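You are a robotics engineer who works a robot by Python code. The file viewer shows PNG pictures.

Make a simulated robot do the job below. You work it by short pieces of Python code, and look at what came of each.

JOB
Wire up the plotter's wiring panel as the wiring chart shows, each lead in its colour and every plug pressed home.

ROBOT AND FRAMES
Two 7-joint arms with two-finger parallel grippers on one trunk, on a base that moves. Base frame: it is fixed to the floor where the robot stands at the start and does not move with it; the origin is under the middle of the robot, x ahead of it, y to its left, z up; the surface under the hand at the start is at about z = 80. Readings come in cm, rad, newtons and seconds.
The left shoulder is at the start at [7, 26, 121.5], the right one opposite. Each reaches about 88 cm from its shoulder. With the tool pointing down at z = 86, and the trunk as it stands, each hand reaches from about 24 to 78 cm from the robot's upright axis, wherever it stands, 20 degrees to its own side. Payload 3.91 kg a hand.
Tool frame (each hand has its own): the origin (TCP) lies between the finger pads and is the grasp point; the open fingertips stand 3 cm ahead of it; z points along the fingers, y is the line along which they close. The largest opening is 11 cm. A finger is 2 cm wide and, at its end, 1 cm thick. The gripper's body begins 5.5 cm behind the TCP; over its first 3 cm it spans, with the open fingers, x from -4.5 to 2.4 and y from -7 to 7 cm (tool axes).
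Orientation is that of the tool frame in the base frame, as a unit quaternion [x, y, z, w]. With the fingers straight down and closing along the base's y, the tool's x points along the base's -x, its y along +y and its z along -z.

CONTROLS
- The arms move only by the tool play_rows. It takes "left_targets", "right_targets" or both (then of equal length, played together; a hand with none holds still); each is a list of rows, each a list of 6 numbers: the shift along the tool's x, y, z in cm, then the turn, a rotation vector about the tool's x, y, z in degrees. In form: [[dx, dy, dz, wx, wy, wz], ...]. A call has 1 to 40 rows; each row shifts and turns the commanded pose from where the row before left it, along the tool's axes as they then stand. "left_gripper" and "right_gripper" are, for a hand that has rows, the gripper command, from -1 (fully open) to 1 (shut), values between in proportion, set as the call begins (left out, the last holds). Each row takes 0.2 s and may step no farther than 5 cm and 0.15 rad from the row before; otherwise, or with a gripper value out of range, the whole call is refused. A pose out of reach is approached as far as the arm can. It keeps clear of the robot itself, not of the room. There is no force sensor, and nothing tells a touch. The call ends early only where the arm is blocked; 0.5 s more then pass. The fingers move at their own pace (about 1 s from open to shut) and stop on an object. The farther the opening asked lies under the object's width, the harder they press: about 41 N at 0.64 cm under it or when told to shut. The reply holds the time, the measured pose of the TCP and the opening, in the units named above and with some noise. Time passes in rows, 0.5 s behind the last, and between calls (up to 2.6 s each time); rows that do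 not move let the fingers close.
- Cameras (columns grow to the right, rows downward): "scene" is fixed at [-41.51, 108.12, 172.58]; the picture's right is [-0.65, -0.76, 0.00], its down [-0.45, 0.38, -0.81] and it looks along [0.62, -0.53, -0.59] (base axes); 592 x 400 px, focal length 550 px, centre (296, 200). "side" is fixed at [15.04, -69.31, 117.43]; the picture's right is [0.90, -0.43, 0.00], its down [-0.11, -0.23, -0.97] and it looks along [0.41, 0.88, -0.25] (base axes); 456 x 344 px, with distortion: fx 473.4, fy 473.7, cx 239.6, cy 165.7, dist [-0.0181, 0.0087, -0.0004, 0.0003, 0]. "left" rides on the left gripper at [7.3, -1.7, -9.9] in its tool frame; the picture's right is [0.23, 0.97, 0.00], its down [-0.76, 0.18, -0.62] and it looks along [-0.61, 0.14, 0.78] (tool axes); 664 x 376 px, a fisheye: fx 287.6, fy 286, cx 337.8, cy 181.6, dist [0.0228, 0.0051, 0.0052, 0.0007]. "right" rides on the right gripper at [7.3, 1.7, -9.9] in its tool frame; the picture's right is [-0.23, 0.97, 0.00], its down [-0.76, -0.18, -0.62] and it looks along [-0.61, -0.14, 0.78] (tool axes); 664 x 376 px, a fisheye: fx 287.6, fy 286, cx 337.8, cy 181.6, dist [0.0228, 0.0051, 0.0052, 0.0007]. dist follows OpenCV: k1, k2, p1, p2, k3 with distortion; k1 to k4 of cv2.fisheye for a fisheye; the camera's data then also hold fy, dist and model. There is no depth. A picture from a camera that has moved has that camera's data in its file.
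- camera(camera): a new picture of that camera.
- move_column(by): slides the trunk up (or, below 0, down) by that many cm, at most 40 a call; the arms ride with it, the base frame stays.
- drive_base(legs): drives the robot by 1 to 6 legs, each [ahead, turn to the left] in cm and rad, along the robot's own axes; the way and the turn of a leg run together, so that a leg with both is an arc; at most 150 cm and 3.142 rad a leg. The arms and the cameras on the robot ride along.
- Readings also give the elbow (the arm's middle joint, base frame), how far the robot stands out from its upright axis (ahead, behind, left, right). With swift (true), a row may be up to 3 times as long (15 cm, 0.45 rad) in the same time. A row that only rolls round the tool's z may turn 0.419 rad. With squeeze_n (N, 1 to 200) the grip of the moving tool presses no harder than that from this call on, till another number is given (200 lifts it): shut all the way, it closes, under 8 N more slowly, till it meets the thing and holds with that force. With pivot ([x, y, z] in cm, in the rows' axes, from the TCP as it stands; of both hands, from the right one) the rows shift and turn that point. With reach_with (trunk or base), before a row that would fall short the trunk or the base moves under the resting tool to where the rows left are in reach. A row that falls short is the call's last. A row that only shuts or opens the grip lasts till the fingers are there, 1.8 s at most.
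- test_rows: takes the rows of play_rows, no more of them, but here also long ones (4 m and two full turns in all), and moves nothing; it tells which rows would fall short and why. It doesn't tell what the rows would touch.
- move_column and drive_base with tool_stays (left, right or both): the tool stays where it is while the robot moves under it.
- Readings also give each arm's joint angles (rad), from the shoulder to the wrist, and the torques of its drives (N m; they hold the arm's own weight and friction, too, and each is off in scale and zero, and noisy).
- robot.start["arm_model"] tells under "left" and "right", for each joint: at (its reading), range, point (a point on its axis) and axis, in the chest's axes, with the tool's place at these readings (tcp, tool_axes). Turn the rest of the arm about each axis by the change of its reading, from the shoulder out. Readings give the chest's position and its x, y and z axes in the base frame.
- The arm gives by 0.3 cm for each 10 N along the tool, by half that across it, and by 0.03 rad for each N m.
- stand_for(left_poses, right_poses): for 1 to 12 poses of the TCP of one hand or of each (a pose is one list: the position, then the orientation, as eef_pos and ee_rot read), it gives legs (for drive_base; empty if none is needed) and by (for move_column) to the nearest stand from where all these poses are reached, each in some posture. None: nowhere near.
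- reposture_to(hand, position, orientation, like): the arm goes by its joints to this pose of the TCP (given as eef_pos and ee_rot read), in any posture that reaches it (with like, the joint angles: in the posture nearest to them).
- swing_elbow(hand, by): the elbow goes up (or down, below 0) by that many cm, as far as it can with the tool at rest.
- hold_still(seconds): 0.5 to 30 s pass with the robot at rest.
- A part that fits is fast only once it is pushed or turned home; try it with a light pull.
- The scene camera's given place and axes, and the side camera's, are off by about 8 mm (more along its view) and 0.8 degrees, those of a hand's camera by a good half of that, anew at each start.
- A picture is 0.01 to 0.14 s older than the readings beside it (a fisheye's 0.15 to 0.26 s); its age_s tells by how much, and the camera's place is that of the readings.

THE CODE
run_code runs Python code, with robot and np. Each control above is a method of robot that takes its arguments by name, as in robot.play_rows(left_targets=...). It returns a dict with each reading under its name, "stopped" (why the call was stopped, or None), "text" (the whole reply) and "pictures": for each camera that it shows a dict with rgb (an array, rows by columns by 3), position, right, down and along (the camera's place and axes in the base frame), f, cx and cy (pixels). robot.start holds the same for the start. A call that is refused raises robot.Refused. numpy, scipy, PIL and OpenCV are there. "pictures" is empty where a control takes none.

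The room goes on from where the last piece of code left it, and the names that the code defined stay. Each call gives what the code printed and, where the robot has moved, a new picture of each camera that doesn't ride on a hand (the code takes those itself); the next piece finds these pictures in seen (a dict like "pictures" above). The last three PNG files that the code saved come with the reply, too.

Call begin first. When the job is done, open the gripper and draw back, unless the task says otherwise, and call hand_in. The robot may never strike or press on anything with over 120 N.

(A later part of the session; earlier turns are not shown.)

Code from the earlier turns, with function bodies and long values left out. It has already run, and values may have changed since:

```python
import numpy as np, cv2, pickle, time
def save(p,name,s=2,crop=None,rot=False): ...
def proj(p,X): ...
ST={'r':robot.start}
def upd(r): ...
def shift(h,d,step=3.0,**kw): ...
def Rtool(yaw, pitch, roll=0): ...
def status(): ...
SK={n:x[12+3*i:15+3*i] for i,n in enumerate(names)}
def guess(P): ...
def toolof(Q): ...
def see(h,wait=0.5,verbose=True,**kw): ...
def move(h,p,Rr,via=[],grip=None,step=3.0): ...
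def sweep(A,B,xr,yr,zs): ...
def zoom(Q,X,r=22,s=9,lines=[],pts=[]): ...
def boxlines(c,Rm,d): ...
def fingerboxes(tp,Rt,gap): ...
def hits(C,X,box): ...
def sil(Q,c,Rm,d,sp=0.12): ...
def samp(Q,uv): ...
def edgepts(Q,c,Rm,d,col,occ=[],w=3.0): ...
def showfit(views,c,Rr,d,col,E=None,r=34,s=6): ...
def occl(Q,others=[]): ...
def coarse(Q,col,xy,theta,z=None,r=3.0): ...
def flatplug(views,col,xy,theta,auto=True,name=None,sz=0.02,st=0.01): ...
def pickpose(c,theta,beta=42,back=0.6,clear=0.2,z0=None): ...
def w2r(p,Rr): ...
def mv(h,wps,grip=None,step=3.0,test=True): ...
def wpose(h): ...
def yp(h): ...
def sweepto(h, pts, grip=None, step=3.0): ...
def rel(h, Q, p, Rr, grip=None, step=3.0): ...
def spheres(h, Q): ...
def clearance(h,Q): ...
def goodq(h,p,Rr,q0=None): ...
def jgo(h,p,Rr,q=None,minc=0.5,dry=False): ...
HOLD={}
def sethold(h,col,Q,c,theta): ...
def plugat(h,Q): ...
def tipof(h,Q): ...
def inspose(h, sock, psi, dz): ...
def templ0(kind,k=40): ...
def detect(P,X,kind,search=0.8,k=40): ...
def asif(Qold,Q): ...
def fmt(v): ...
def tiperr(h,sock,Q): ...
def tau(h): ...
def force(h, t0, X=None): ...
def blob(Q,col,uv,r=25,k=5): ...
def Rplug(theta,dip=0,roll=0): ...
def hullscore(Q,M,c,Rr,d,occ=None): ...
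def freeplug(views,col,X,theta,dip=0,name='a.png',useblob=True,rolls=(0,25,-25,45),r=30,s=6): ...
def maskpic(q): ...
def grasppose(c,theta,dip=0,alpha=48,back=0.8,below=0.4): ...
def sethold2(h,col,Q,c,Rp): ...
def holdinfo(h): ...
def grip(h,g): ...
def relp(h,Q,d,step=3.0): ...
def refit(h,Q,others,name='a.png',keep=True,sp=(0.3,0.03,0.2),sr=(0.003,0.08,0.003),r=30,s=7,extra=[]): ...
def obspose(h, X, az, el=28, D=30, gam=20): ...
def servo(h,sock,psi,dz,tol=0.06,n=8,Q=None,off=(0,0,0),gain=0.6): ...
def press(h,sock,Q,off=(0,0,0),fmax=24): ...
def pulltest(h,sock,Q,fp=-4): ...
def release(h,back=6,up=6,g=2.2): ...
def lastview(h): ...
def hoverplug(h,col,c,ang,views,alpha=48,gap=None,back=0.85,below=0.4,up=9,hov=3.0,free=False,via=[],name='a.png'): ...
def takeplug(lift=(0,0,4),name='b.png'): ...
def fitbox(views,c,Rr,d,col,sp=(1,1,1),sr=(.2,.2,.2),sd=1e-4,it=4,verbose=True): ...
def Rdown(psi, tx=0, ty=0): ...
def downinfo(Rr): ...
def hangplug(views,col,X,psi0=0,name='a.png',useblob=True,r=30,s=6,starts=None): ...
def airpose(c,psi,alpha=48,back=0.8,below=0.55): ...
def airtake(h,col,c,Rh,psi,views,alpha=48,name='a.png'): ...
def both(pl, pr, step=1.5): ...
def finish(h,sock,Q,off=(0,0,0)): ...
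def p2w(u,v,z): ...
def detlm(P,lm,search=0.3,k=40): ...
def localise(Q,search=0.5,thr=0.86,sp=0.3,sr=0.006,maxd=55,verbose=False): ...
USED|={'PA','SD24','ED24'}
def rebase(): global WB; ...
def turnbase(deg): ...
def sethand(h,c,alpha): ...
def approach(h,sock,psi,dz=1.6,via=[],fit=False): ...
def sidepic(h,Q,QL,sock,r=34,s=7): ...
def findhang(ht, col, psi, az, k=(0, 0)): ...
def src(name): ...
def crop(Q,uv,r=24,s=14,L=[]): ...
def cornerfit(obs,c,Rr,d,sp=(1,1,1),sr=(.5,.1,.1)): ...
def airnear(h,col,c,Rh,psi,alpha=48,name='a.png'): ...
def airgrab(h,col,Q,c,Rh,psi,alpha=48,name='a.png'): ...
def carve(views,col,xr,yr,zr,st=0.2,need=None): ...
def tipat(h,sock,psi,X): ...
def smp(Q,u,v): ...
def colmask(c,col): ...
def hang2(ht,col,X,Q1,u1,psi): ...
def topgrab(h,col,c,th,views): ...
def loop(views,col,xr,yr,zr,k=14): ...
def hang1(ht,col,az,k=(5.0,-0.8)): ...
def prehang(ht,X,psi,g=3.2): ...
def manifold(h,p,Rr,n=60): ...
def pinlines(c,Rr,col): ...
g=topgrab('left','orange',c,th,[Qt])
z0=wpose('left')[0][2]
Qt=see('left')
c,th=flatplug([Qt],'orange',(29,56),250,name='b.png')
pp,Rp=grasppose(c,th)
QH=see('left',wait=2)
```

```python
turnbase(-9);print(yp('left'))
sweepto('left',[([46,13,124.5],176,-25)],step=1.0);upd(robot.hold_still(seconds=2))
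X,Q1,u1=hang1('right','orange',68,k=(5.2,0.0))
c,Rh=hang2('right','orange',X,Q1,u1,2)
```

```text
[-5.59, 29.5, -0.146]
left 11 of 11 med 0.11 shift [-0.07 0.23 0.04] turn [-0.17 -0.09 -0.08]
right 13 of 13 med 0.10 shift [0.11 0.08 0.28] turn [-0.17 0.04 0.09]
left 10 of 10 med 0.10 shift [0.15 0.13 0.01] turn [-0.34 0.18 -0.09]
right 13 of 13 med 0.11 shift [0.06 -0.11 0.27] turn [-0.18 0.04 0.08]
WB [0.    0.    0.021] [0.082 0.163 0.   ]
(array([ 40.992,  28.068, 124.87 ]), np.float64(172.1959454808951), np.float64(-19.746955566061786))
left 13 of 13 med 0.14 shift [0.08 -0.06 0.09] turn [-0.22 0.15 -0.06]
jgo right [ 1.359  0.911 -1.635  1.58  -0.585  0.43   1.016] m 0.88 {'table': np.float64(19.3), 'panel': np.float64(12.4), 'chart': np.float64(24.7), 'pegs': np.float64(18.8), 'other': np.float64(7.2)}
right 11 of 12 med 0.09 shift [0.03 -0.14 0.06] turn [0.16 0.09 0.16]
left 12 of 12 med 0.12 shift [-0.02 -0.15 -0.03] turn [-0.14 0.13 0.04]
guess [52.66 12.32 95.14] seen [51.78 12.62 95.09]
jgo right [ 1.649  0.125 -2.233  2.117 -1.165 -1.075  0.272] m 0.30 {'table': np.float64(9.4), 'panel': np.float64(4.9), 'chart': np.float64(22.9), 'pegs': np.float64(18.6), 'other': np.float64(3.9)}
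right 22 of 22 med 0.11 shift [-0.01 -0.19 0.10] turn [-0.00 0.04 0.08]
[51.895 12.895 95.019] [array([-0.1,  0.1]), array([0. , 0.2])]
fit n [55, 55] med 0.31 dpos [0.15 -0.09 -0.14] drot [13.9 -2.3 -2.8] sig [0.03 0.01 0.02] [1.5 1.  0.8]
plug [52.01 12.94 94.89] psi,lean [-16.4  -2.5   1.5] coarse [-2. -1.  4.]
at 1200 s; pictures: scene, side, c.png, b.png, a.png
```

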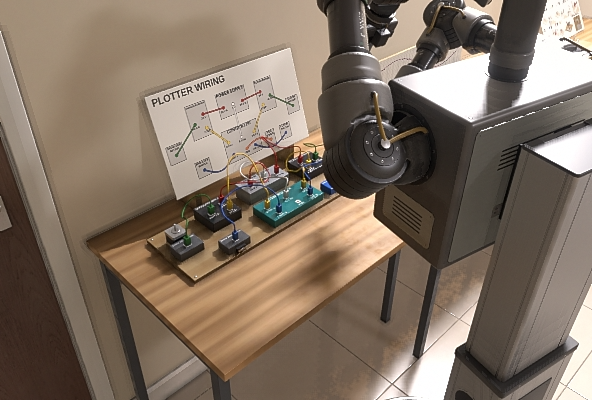

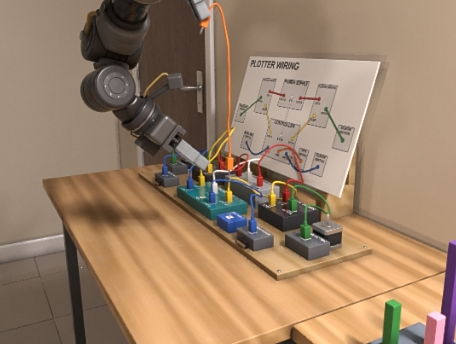

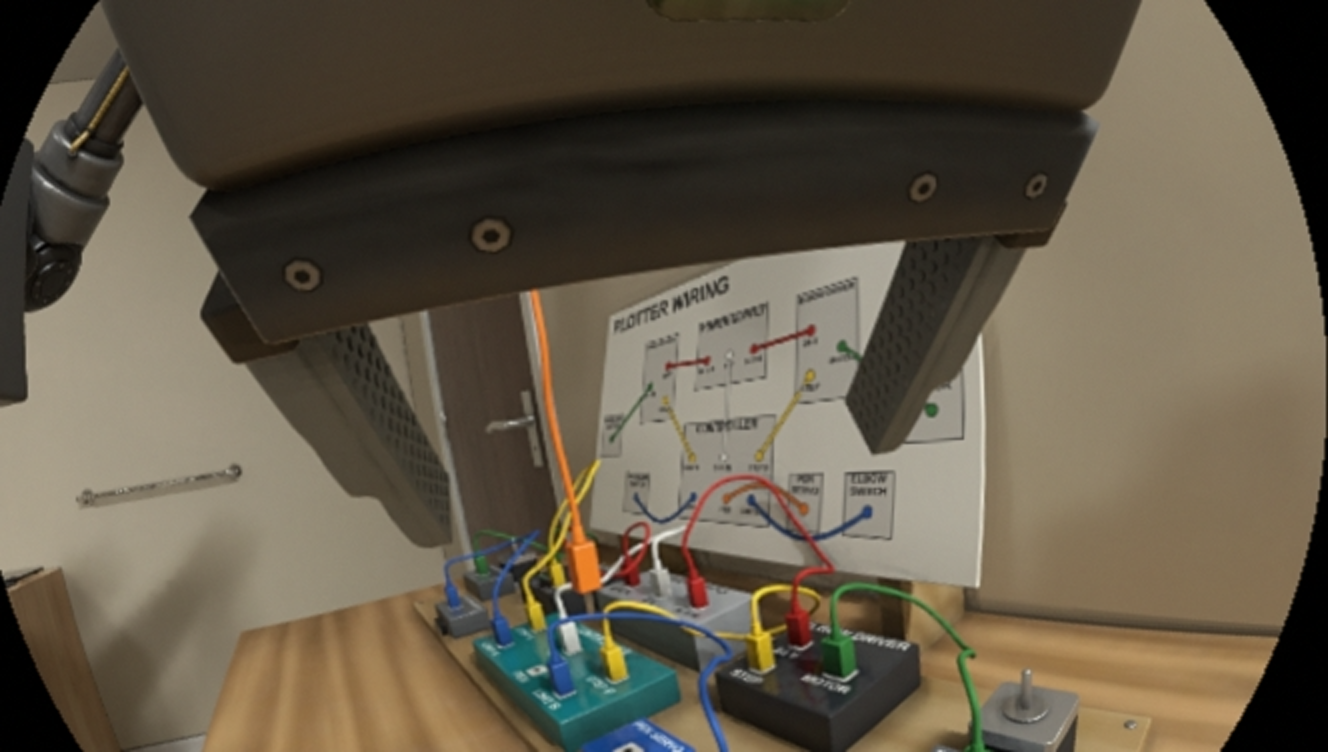

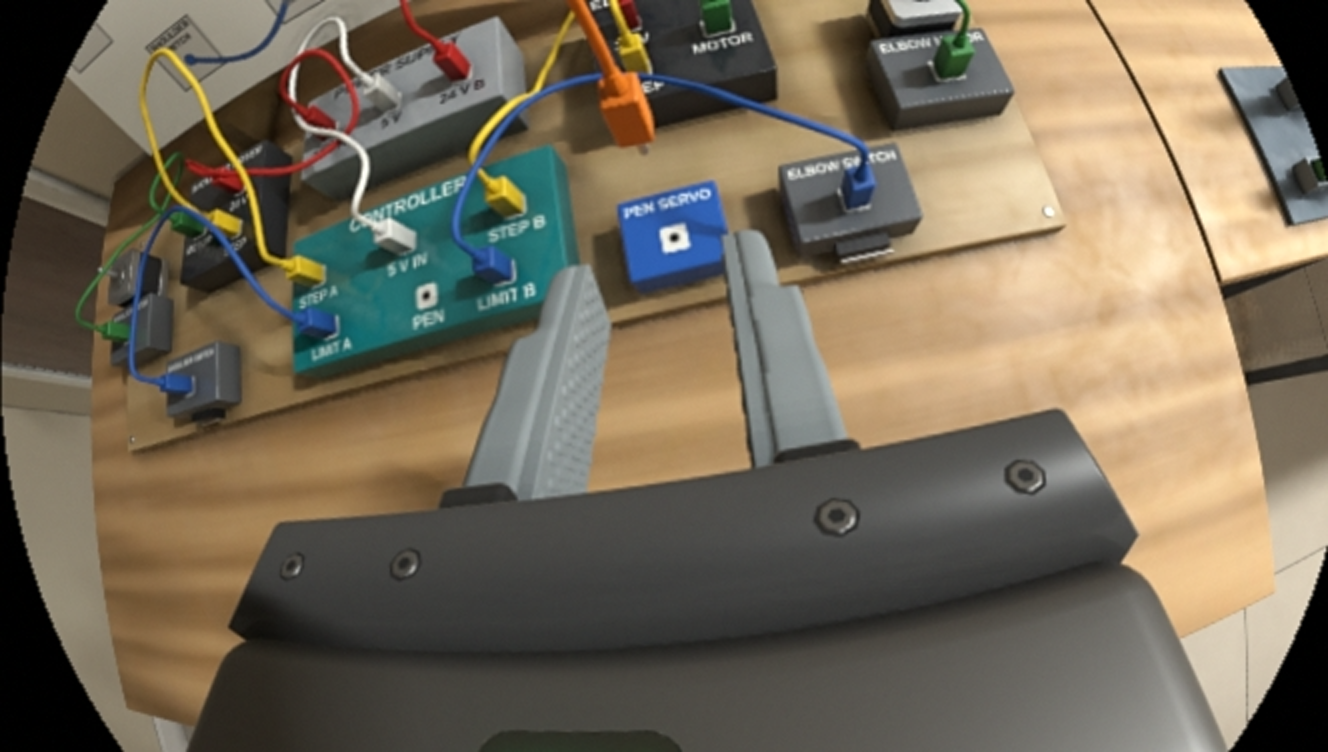

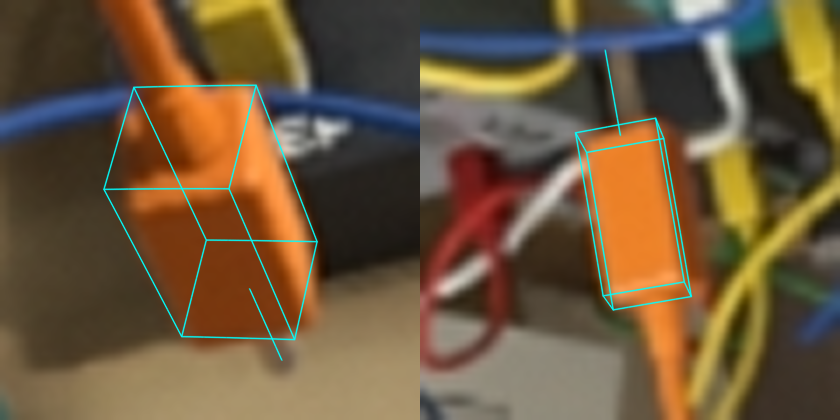

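```python
Q,c,Rh=airnear('right','orange',c+[-0.15,-0.05,0.05],Rdown(-3,-3,0),0,name='b.png')
```

```text
right 21 of 21 med 0.09 shift [-0.07 -0.18 0.03] turn [0.04 -0.01 0.07]
fit n [58] med 0.15 dpos [-0.03 0.00 -0.04] drot [ 3.8 -1.2  0.3] sig [0.06 0.01 0.04] [1.3 1.  0.6]
plug [51.91 12.89 94.97] [-6.8 -4.2  0.6]
at 1203 s; pictures: scene, side, b.png
```

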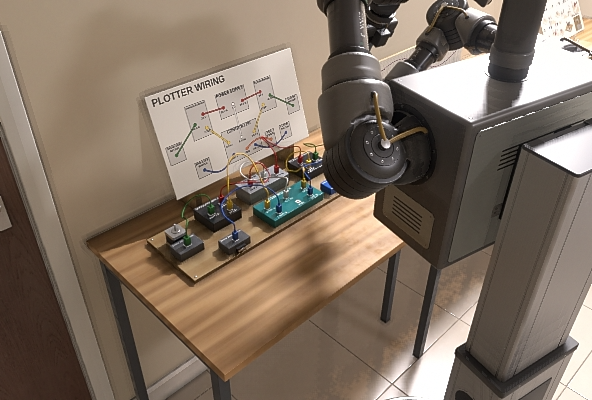

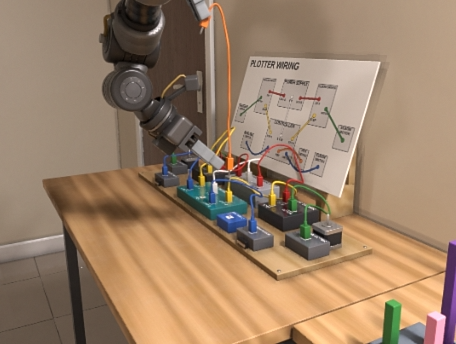

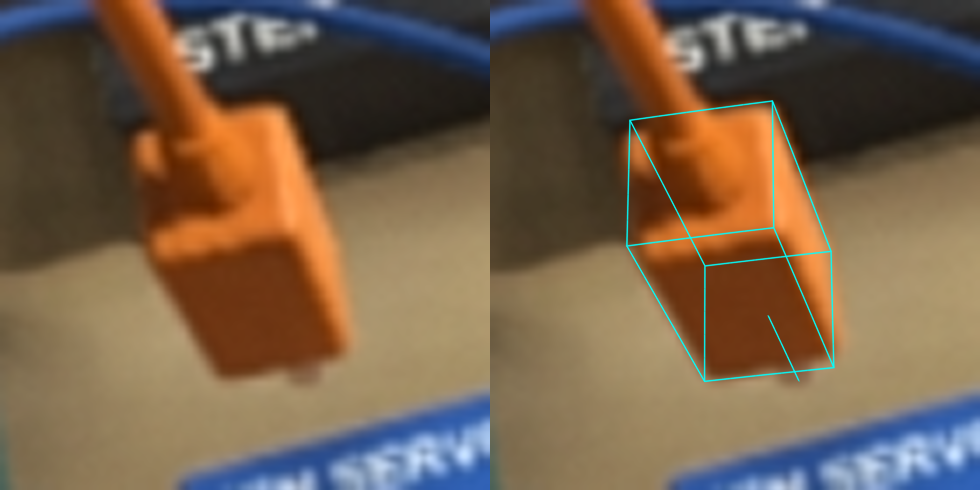

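```python
Qg=airgrab('right','orange',Q,c,Rh,-1,name='c.png')
assert 0.9<ST['r']['right_finger_gap']<1.25
both([([47,20,117.5],176,-35),([47.5,26,106],178,-45),([48,27,95.5],180,-48)],[([49.5,9,98.5],184,-48),([49.5,7.5,98.5],188,-48),([49.5,7.5,97],190,-48)])
Q=see('left',wait=1);QO=see('right',wait=0)
H0={h:dict(HOLD[h]) for h in HOLD}
refit('left',Q,[QO],keep=False,extra=[HOLD['left']['Qu']]);status()
```

```text
at grasp [0.01 0.03 -0.05]
gap 1.07
hold [0.09 -0.01 2.98] alpha 52.0 back 0.75 below 0.52, finger to face 0.37
left 16 of 16 med 0.08 shift [-0.07 -0.14 0.07] turn [0.05 0.08 -0.11]
right 20 of 20 med 0.08 shift [-0.06 -0.20 0.00] turn [0.14 0.04 0.04]
fit n [15, 24, 10] med 0.21 dpos [0.13 0.00 -0.08] drot [-0.  -0.7  0. ] sig [0.03 0.01 0.01] [0.2 0.6 0.2]
left [48.02 26.66 95.58] z [ 0.742 -0.    -0.67 ] x [0.67  0.004 0.742] gap 1.06 q [1.635, -0.264, -2.375, 1.778, -1.321, -0.761, 0.812] elb [39.22, 37.24, 131.87]
right [49.37  7.39 97.03] z [ 0.735  0.126 -0.666] x [0.656 0.116 0.746] gap 1.07 q [1.525, 0.517, -2.162, 1.951, -0.351, -0.916, -0.911] elb [28.66, -18.39, 128.51]
t 1212.4 chest [-5.54, 29.55, 131.8] base [-5.59, 29.5, -0.146]
at 1212 s; pictures: scene, side, c.png, a.png
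```

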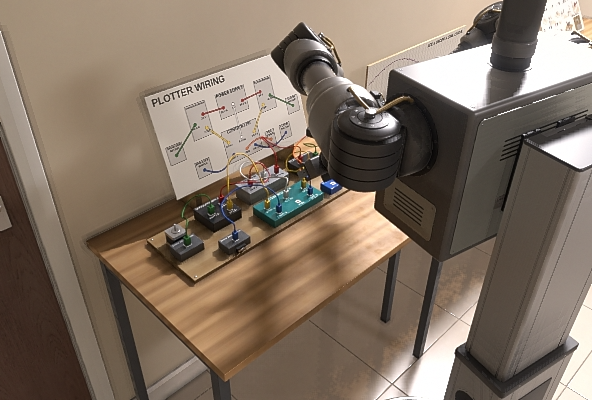

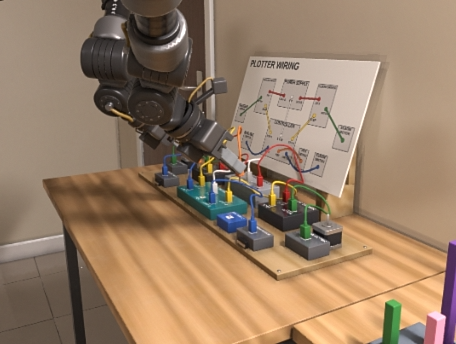

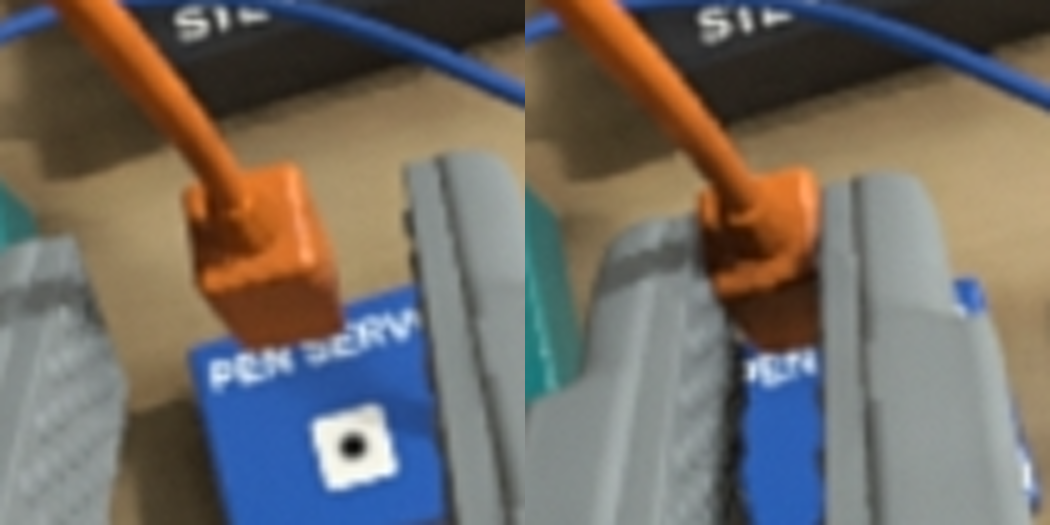

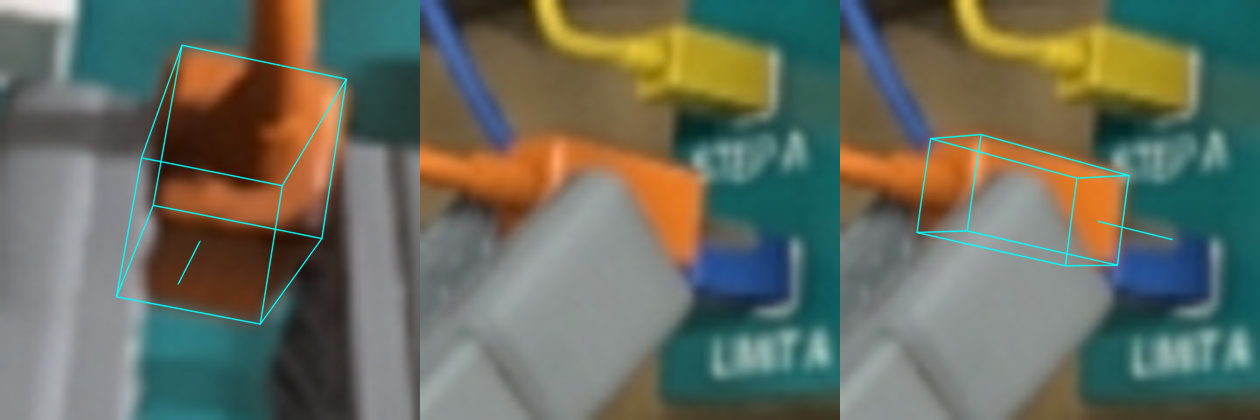

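```python
refit('left',Q,[QO],keep=True,name=None,extra=[HOLD['left']['Qu']])
Q=approach('left','PEN',-2,via=[tipat('left','PEN',-2,[50.8,27.1,89])]);save(Q,'b.png')
```

```text
fit n [15, 24, 10] med 0.21 dpos [0.13 0.00 -0.08] drot [-0.  -0.7  0. ] sig [0.03 0.01 0.01] [0.2 0.6 0.2]
hold [0.10 0.00 3.39] alpha 48.8 back 0.98 below 0.25, finger to face 0.67
left 15 of 15 med 0.15 shift [-0.05 -0.10 0.07] turn [-0.03 0.12 -0.03]
 servo [0.19 0.09 -1.24] 0.2 deg 15
 servo [0.01 0.05 0.08] 0.2 deg 16
right 22 of 22 med 0.11 shift [-0.19 -0.17 0.07] turn [0.16 0.03 0.06]
at 1215 s; pictures: scene, side, a.png, b.png
```

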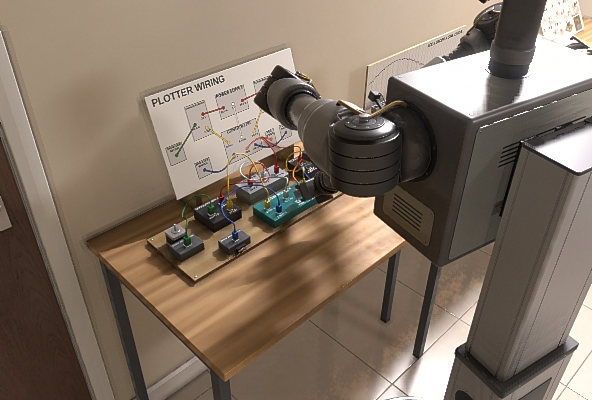

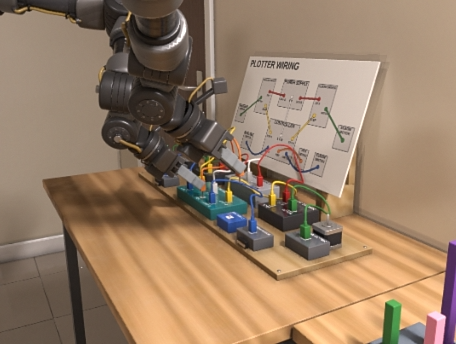

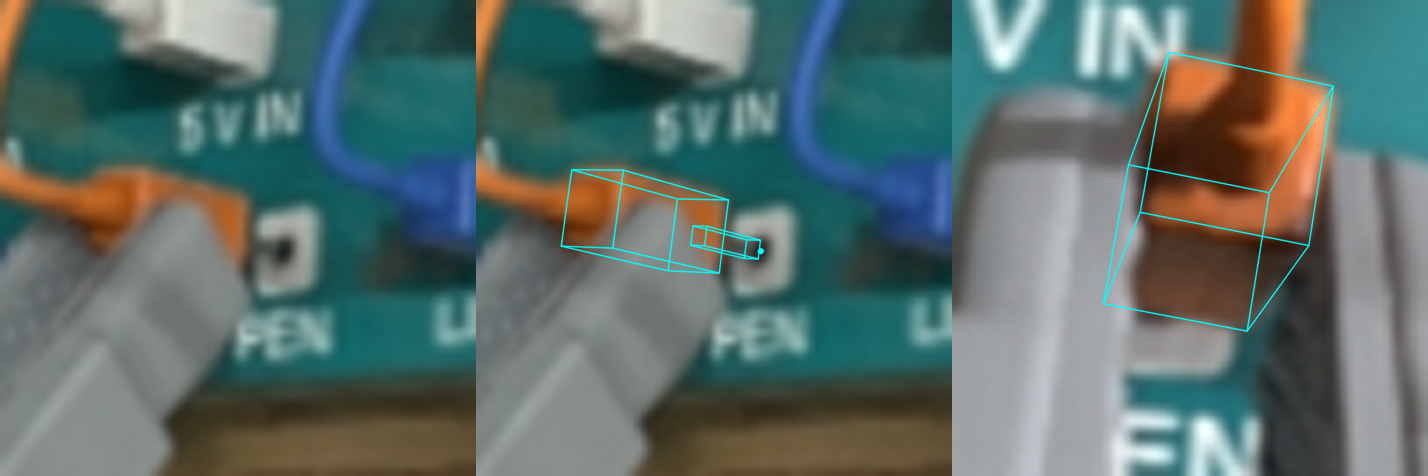

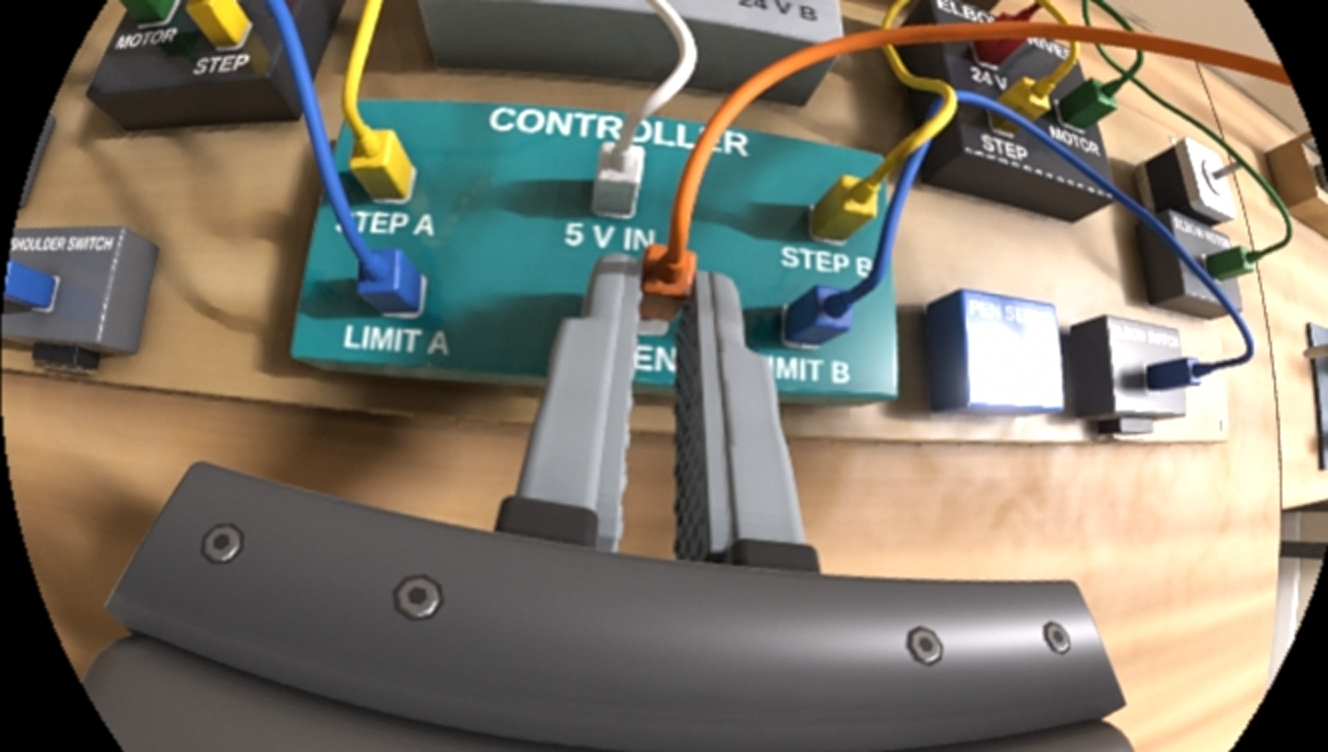

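```python
Q,ok=finish('left','PEN',Q)
```

```text
press [-0.02 0.04 0.08] F [ 0.4  0.3 -0.1] 1.06 16
 press [-0.00 -0.03 -0.13] F [ 3.1  0.2 -0.2] 1.06 15
 press [0.00 -0.02 -0.31] F [ 1.1 -0.5  3.7] 1.06 16
 press [0.00 -0.02 -0.66] F [-0.7 -0.6  3.6] 1.06 16
 press [0.00 -0.02 -0.77] F [-0.2 -0.4  7.1] 1.06 17
 press [0.01 -0.02 -0.91] F [-1.2  0.2 11.7] 1.06 18
 press [0.01 -0.02 -1.30] F [0.4 0.8 8.6] 1.06 16
 press [0.01 -0.02 -1.33] F [-0.3  0.1 12.1] 1.06 17
 press [0.04 -0.03 -1.33] F [-0.7  1.2 20.3] 1.06 14
right 18 of 18 med 0.11 shift [-0.05 -0.20 -0.01] turn [0.11 -0.06 0.02]
 pull [0.03 -0.03 -1.33] F [2.8 0.  6.1]
 pull [0.02 -0.03 -1.33] F [ 1.8  0.1 -0.1]
 pull [0.02 -0.03 -1.33] F [ 1.1  0.1 -4.3]
HOME
at 1228 s; pictures: scene, side, a.png
```

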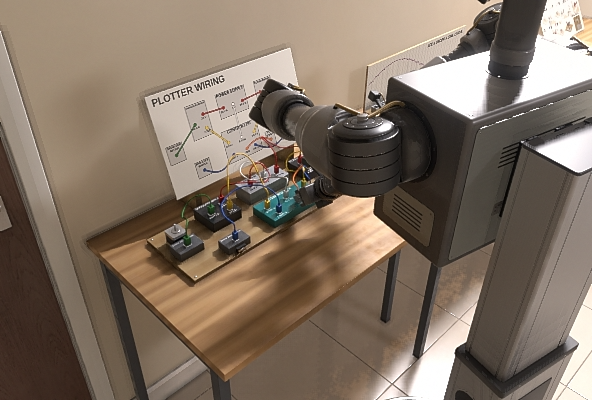

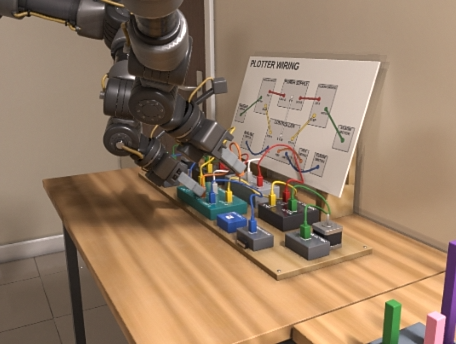

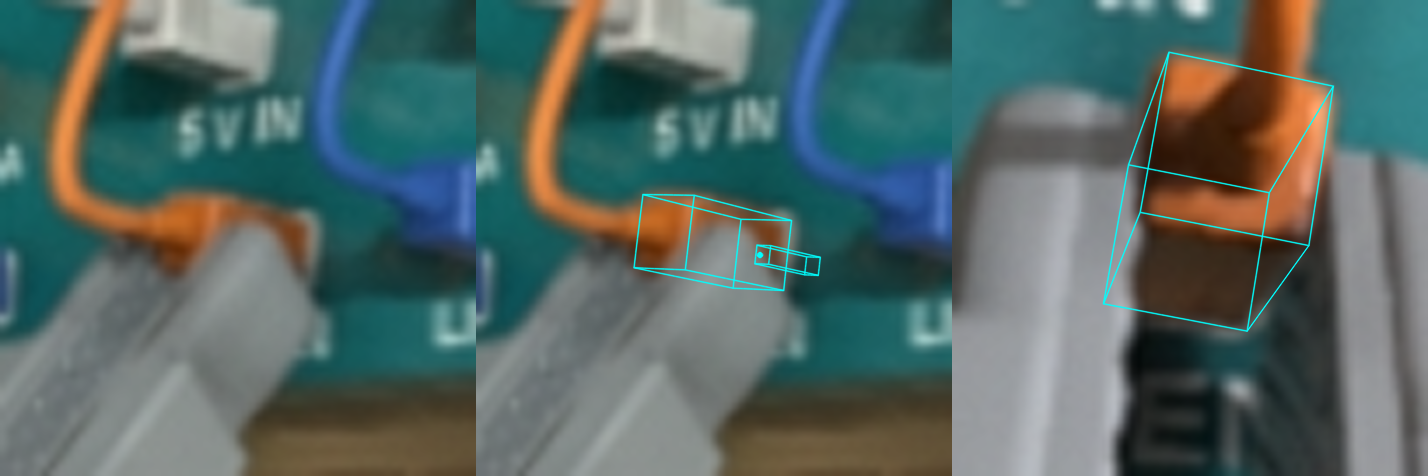

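```python
USED.add('PEN');release('left',back=7,up=6);shift('left',[-1,5,3])
grip('left',11);jgo('left',*obspose('left',SK['SERVO']+[0,0,3],-60,el=30,D=33))
mv('right',[tipat('right','SERVO',4,X) for X in([51,11.5,91.5],[51.3,13.2,88.3])],step=1.5)
Q=see('right',wait=1);QO=see('left',wait=0);save(Q,'c.png');save(QO,'b.png',rot=True)
refit('right',Q,[QO],keep=False)
```

```text
jgo left [ 1.474  0.567 -1.769  2.128 -0.75  -0.565  1.969] m 0.39 {'table': np.float64(12.2), 'panel': np.float64(9.4), 'chart': np.float64(25.0), 'pegs': np.float64(54.8), 'other': np.float64(11.6)}
right 17 of 17 med 0.10 shift [-0.06 -0.11 0.13] turn [0.03 -0.02 -0.01]
left 10 of 10 med 0.13 shift [0.10 -0.07 0.04] turn [-0.14 0.00 -0.00]
fit n [12, 0] med 0.24 dpos [-0.18 -0.00 0.08] drot [0.  2.3 0. ] sig [0.14 0.02 0.06] [0.2 1.4 0.2]
at 1238 s; pictures: scene, side, c.png, b.png, a.png
```

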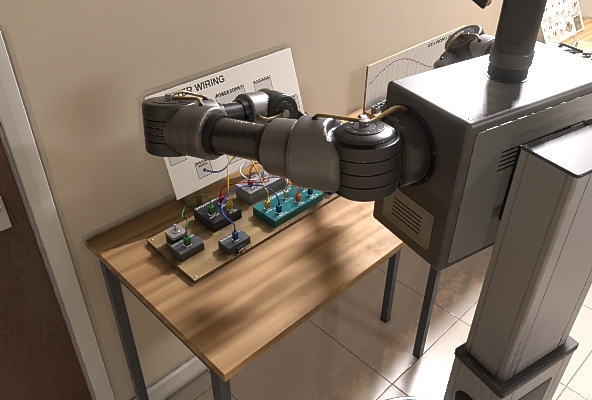

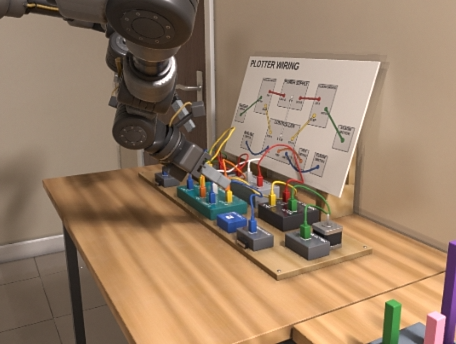

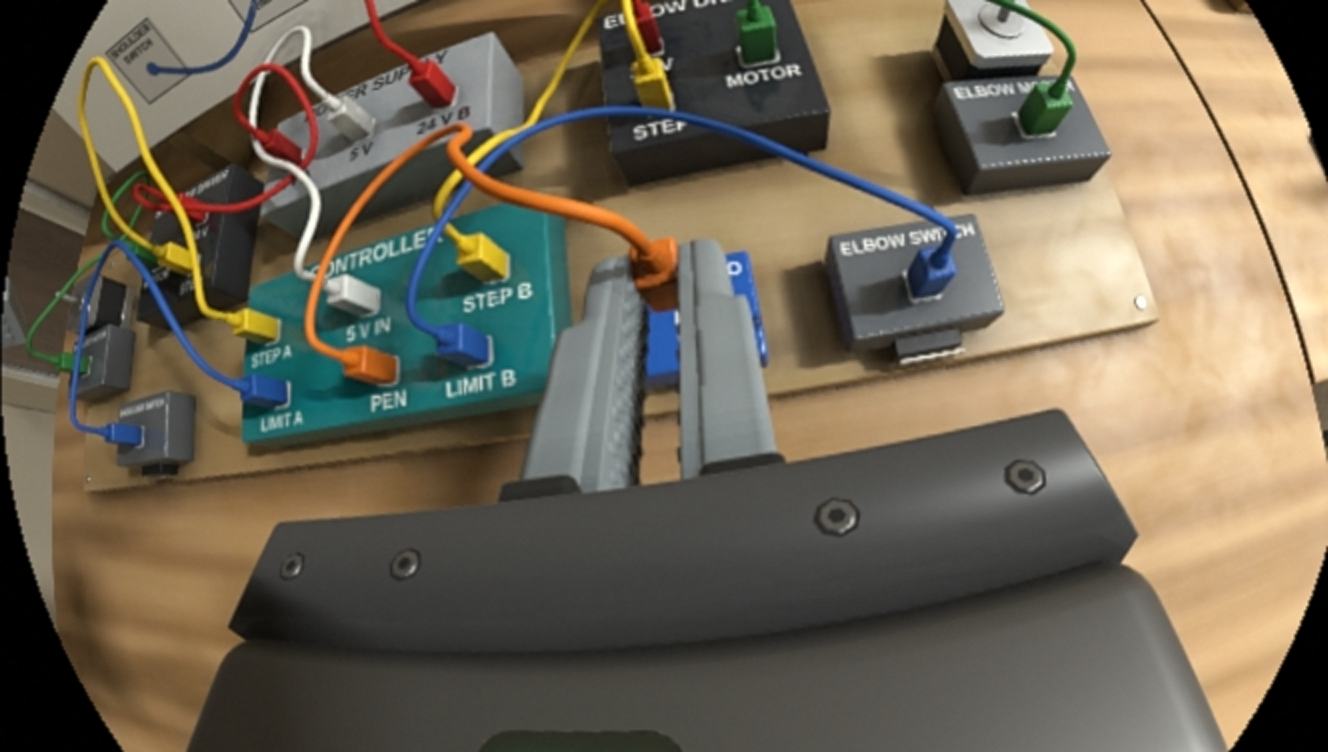

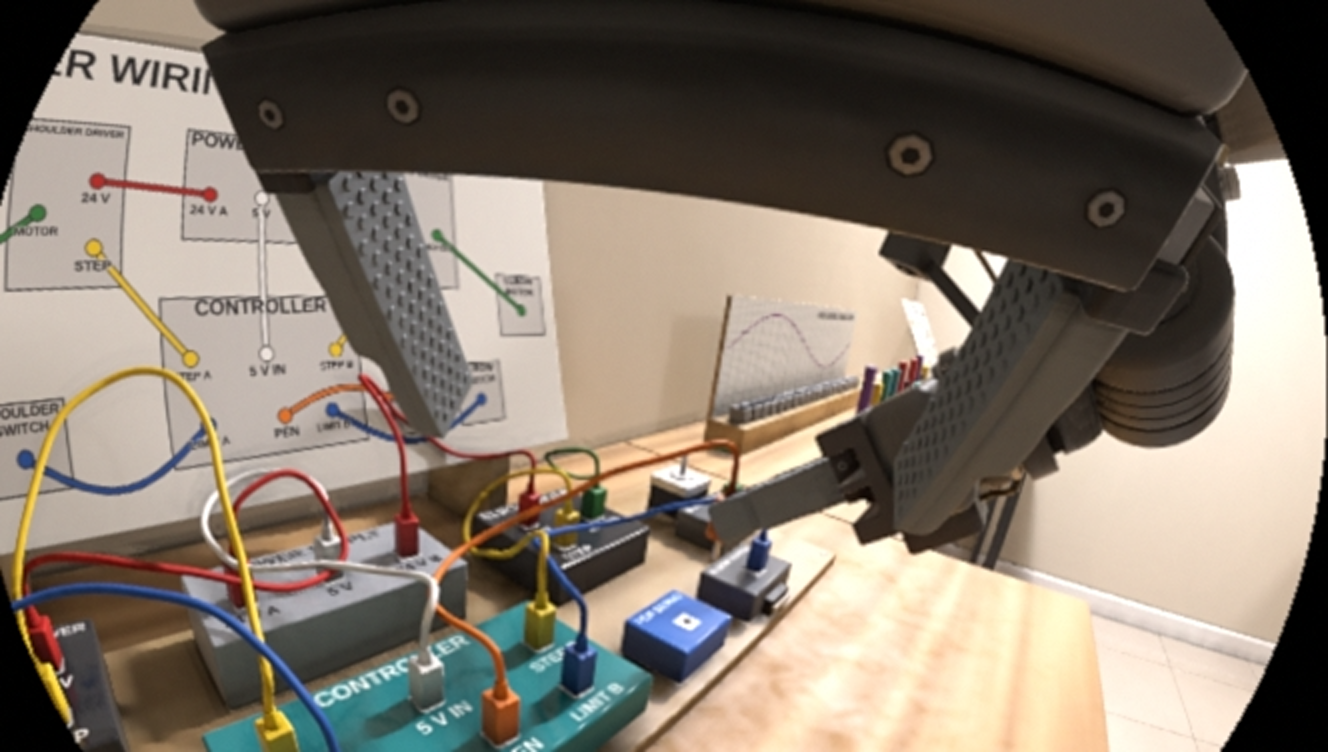

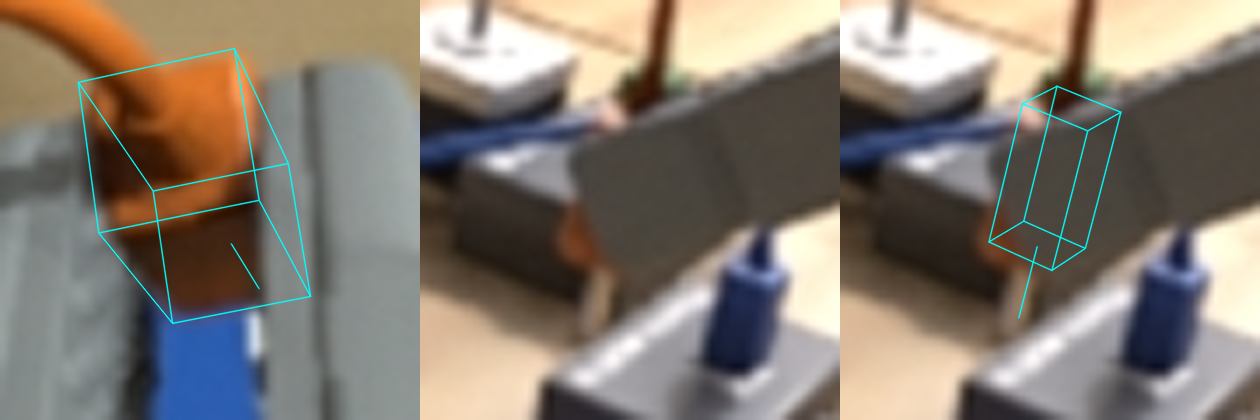

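```python
ims=[]
for al,dx,dz in[(49.5,0.05,-0.03),(48.5,0.1,-0.07)]:
    sethand('right',H0['right']['c']+H0['right']['R'].apply([dx,0,dz]),al);cp,Rp_=plugat('right',Q);L=pinlines(cp,Rp_,'orange')
    g=lambda im:(255*(im/255.)**0.75).astype(np.uint8)
    ims.append(np.hstack([g(crop(Q,proj(Q,cp),26,8,L)[0]),g(crop(QO,proj(QO,cp),26,8)[0][::-1,::-1]),g(crop(QO,proj(QO,cp),26,8,L)[0][::-1,::-1])]))
save(np.vstack(ims),'a.png',1)
```

```text
hold [0.07 -0.01 3.03] alpha 49.5 back 0.77 below 0.53, finger to face 0.45
hold [0.06 -0.01 3.10] alpha 48.5 back 0.82 below 0.50, finger to face 0.52
at 1238 s; pictures: a.png
```

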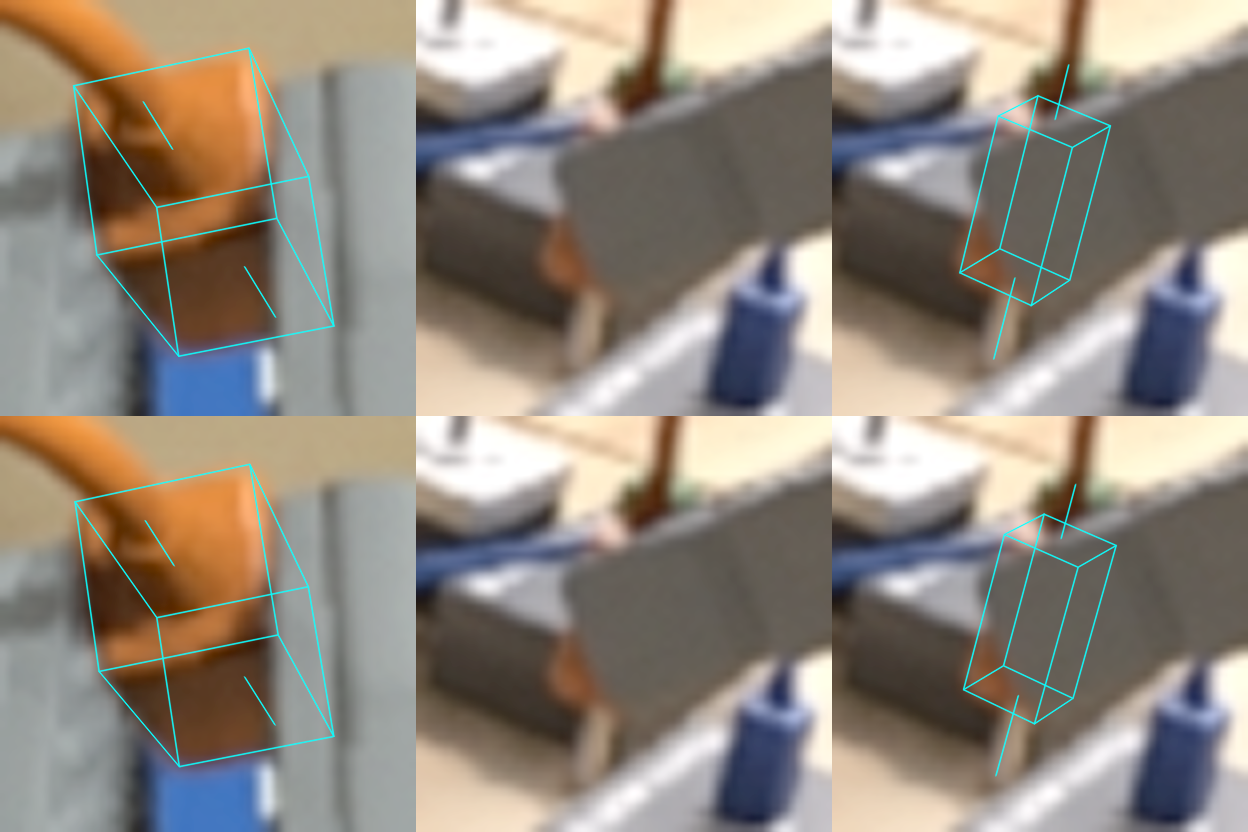

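```python
sethand('right',H0['right']['c']+H0['right']['R'].apply([0.05,0,-0.02]),50)
Q=approach('right','SERVO',4)
```

```text
hold [0.06 -0.01 3.02] alpha 50.0 back 0.78 below 0.53, finger to face 0.45
right 19 of 19 med 0.12 shift [-0.08 -0.18 0.11] turn [0.03 -0.04 0.10]
 servo [-0.02 0.05 -1.35] 0.5 deg 19
 servo [-0.02 -0.02 0.01] 0.4 deg 16
left 8 of 8 med 0.19 shift [0.08 -0.02 0.07] turn [-0.21 0.01 -0.06]
at 1240 s; pictures: scene, side, a.png
```

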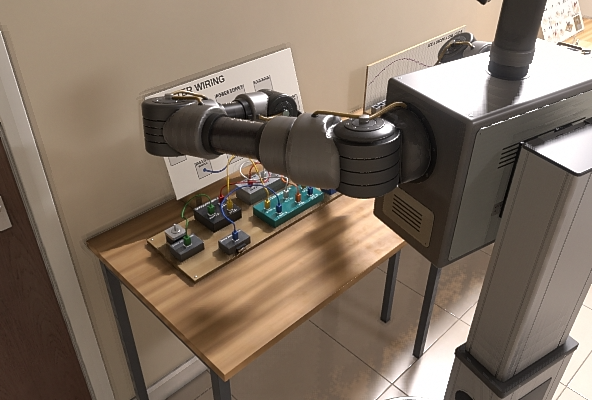

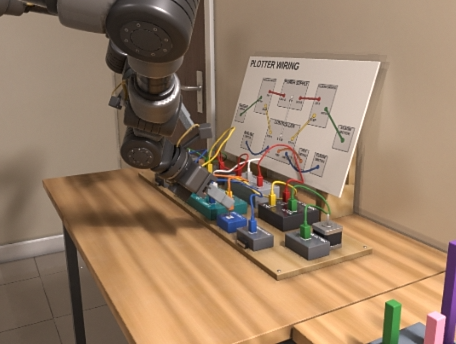

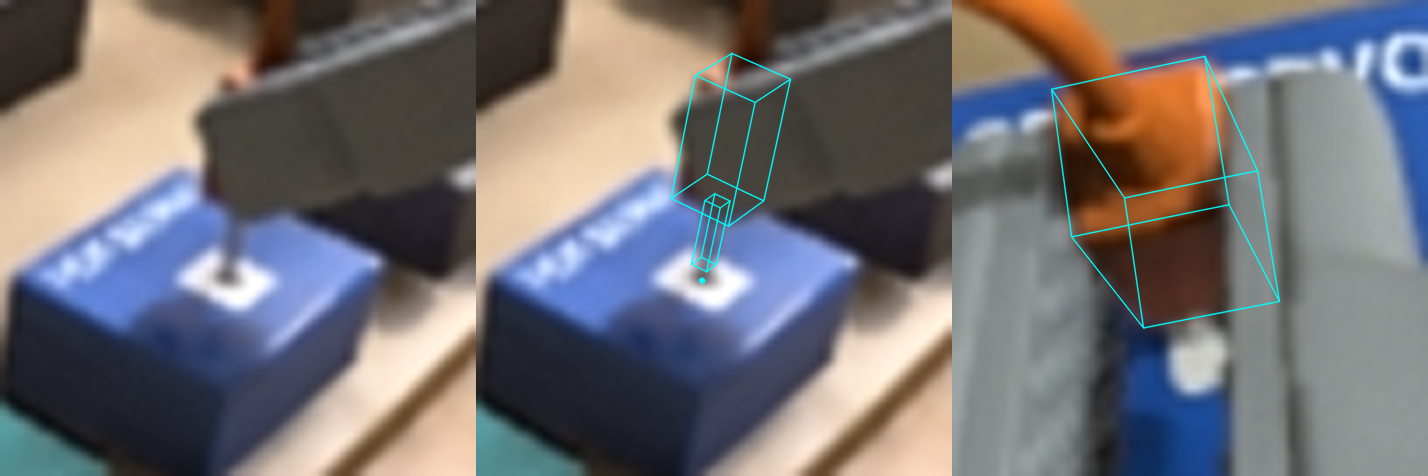

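```python
Q,ok=finish('right','SERVO',Q)
```

```text
press [0.06 0.03 0.06] F [-0.1 -0.3  0.3] 1.07 15
 press [-0.00 0.01 -0.18] F [-0.5 -0.1  1.8] 1.07 15
 press [-0.00 0.01 -0.34] F [-1.5 -0.8  5.3] 1.07 15
 press [-0.00 0.01 -0.63] F [-0.3  1.8  3.9] 1.07 16
 press [-0.00 0.01 -0.74] F [-1.8 -0.5  9.2] 1.07 15
 press [-0.00 0.01 -0.85] F [-1.9 -1.1 14. ] 1.07 13
 press [0.00 0.01 -1.19] F [-0.3  0.2 13.1] 1.07 13
 press [0.01 0.01 -1.30] F [-0.1 -1.9 17.5] 1.07 14
 press [0.01 0.02 -1.30] F [-0.2 -1.7 27.4] 1.07 13
left 8 of 9 med 0.14 shift [0.09 0.01 0.02] turn [-0.11 0.02 -0.06]
 pull [0.00 0.02 -1.30] F [-2.  -1.4 13.3]
 pull [-0.00 0.01 -1.30] F [ 1.  -0.3  0.2]
 pull [-0.00 0.01 -1.30] F [ 3.5  1.1 -4.6]
HOME
at 1253 s; pictures: scene, side, a.png
```

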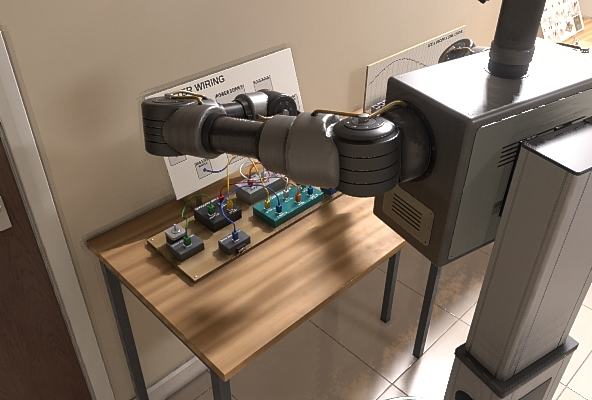

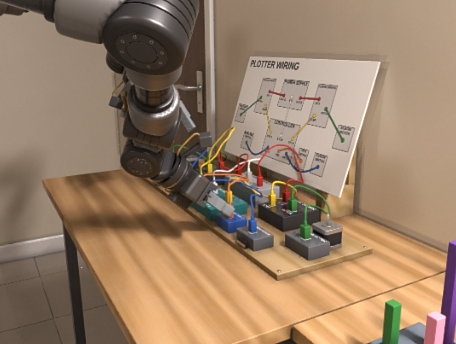

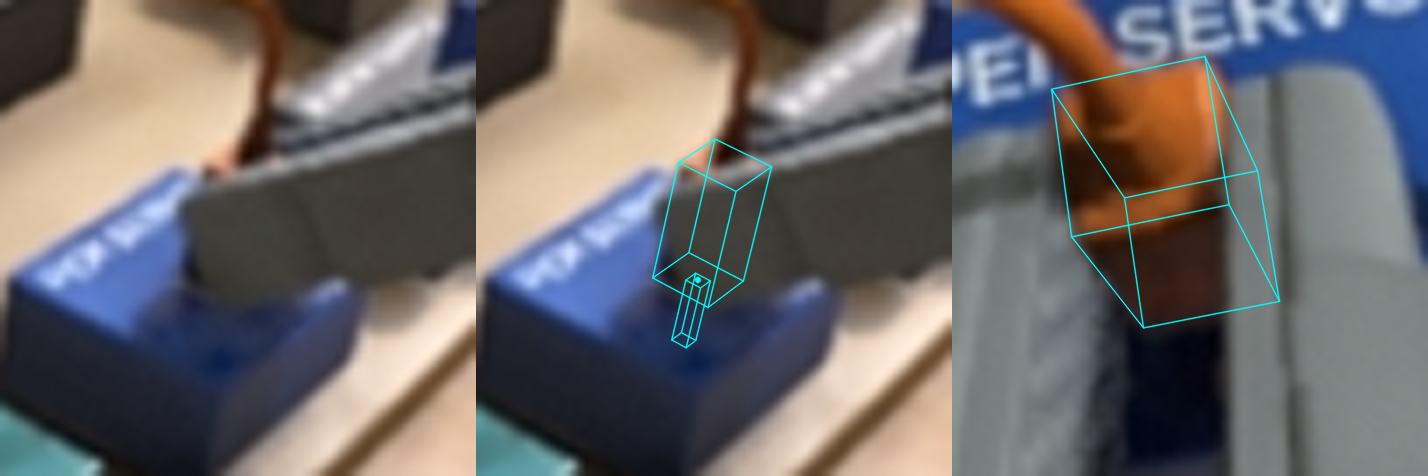

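```python
USED.add('SERVO');release('right',back=7,up=8);grip('right',11);print(len(USED))
VW=[]
jgo('right',*obspose('right',[58,10,86],50,el=20,D=33,gam=24));VW.append(see('right'))
jgo('left',*obspose('left',[57,30,86],-50,el=20,D=33,gam=24));VW.append(see('left'))
jgo('left',*obspose('left',[56,50,86],-52,el=20,D=32,gam=24));VW.append(see('left'))
for q,n in zip(VW,'abc'): save(q,n+'.png',rot=True)
```

```text
20
jgo right [ 1.177  0.984 -1.549  1.685 -0.544  0.074  1.145] m 0.83 {'table': np.float64(8.2), 'panel': np.float64(4.1), 'chart': np.float64(23.9), 'pegs': np.float64(14.8), 'other': np.float64(7.8)}
right 7 of 7 med 0.13 shift [-0.03 -0.15 0.05] turn [0.11 0.17 0.13]
jgo left [ 0.925  1.085 -1.387  2.182 -0.487 -0.527  1.414] m 0.33 {'table': np.float64(13.3), 'panel': np.float64(6.4), 'chart': np.float64(22.2), 'pegs': np.float64(55.1), 'other': np.float64(30.0)}
left 7 of 7 med 0.08 shift [0.05 -0.06 0.03] turn [0.02 -0.08 0.01]
jgo left [ 0.73   1.476 -1.28   1.945 -0.339  0.073  1.13 ] m 0.57 {'table': np.float64(11.8), 'panel': np.float64(5.0), 'chart': np.float64(20.5), 'pegs': np.float64(71.3), 'other': np.float64(46.3)}
left 6 of 6 med 0.18 shift [0.05 -0.23 0.10] turn [0.01 0.02 0.01]
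at 1265 s; pictures: scene, side, a.png, b.png, c.png
```

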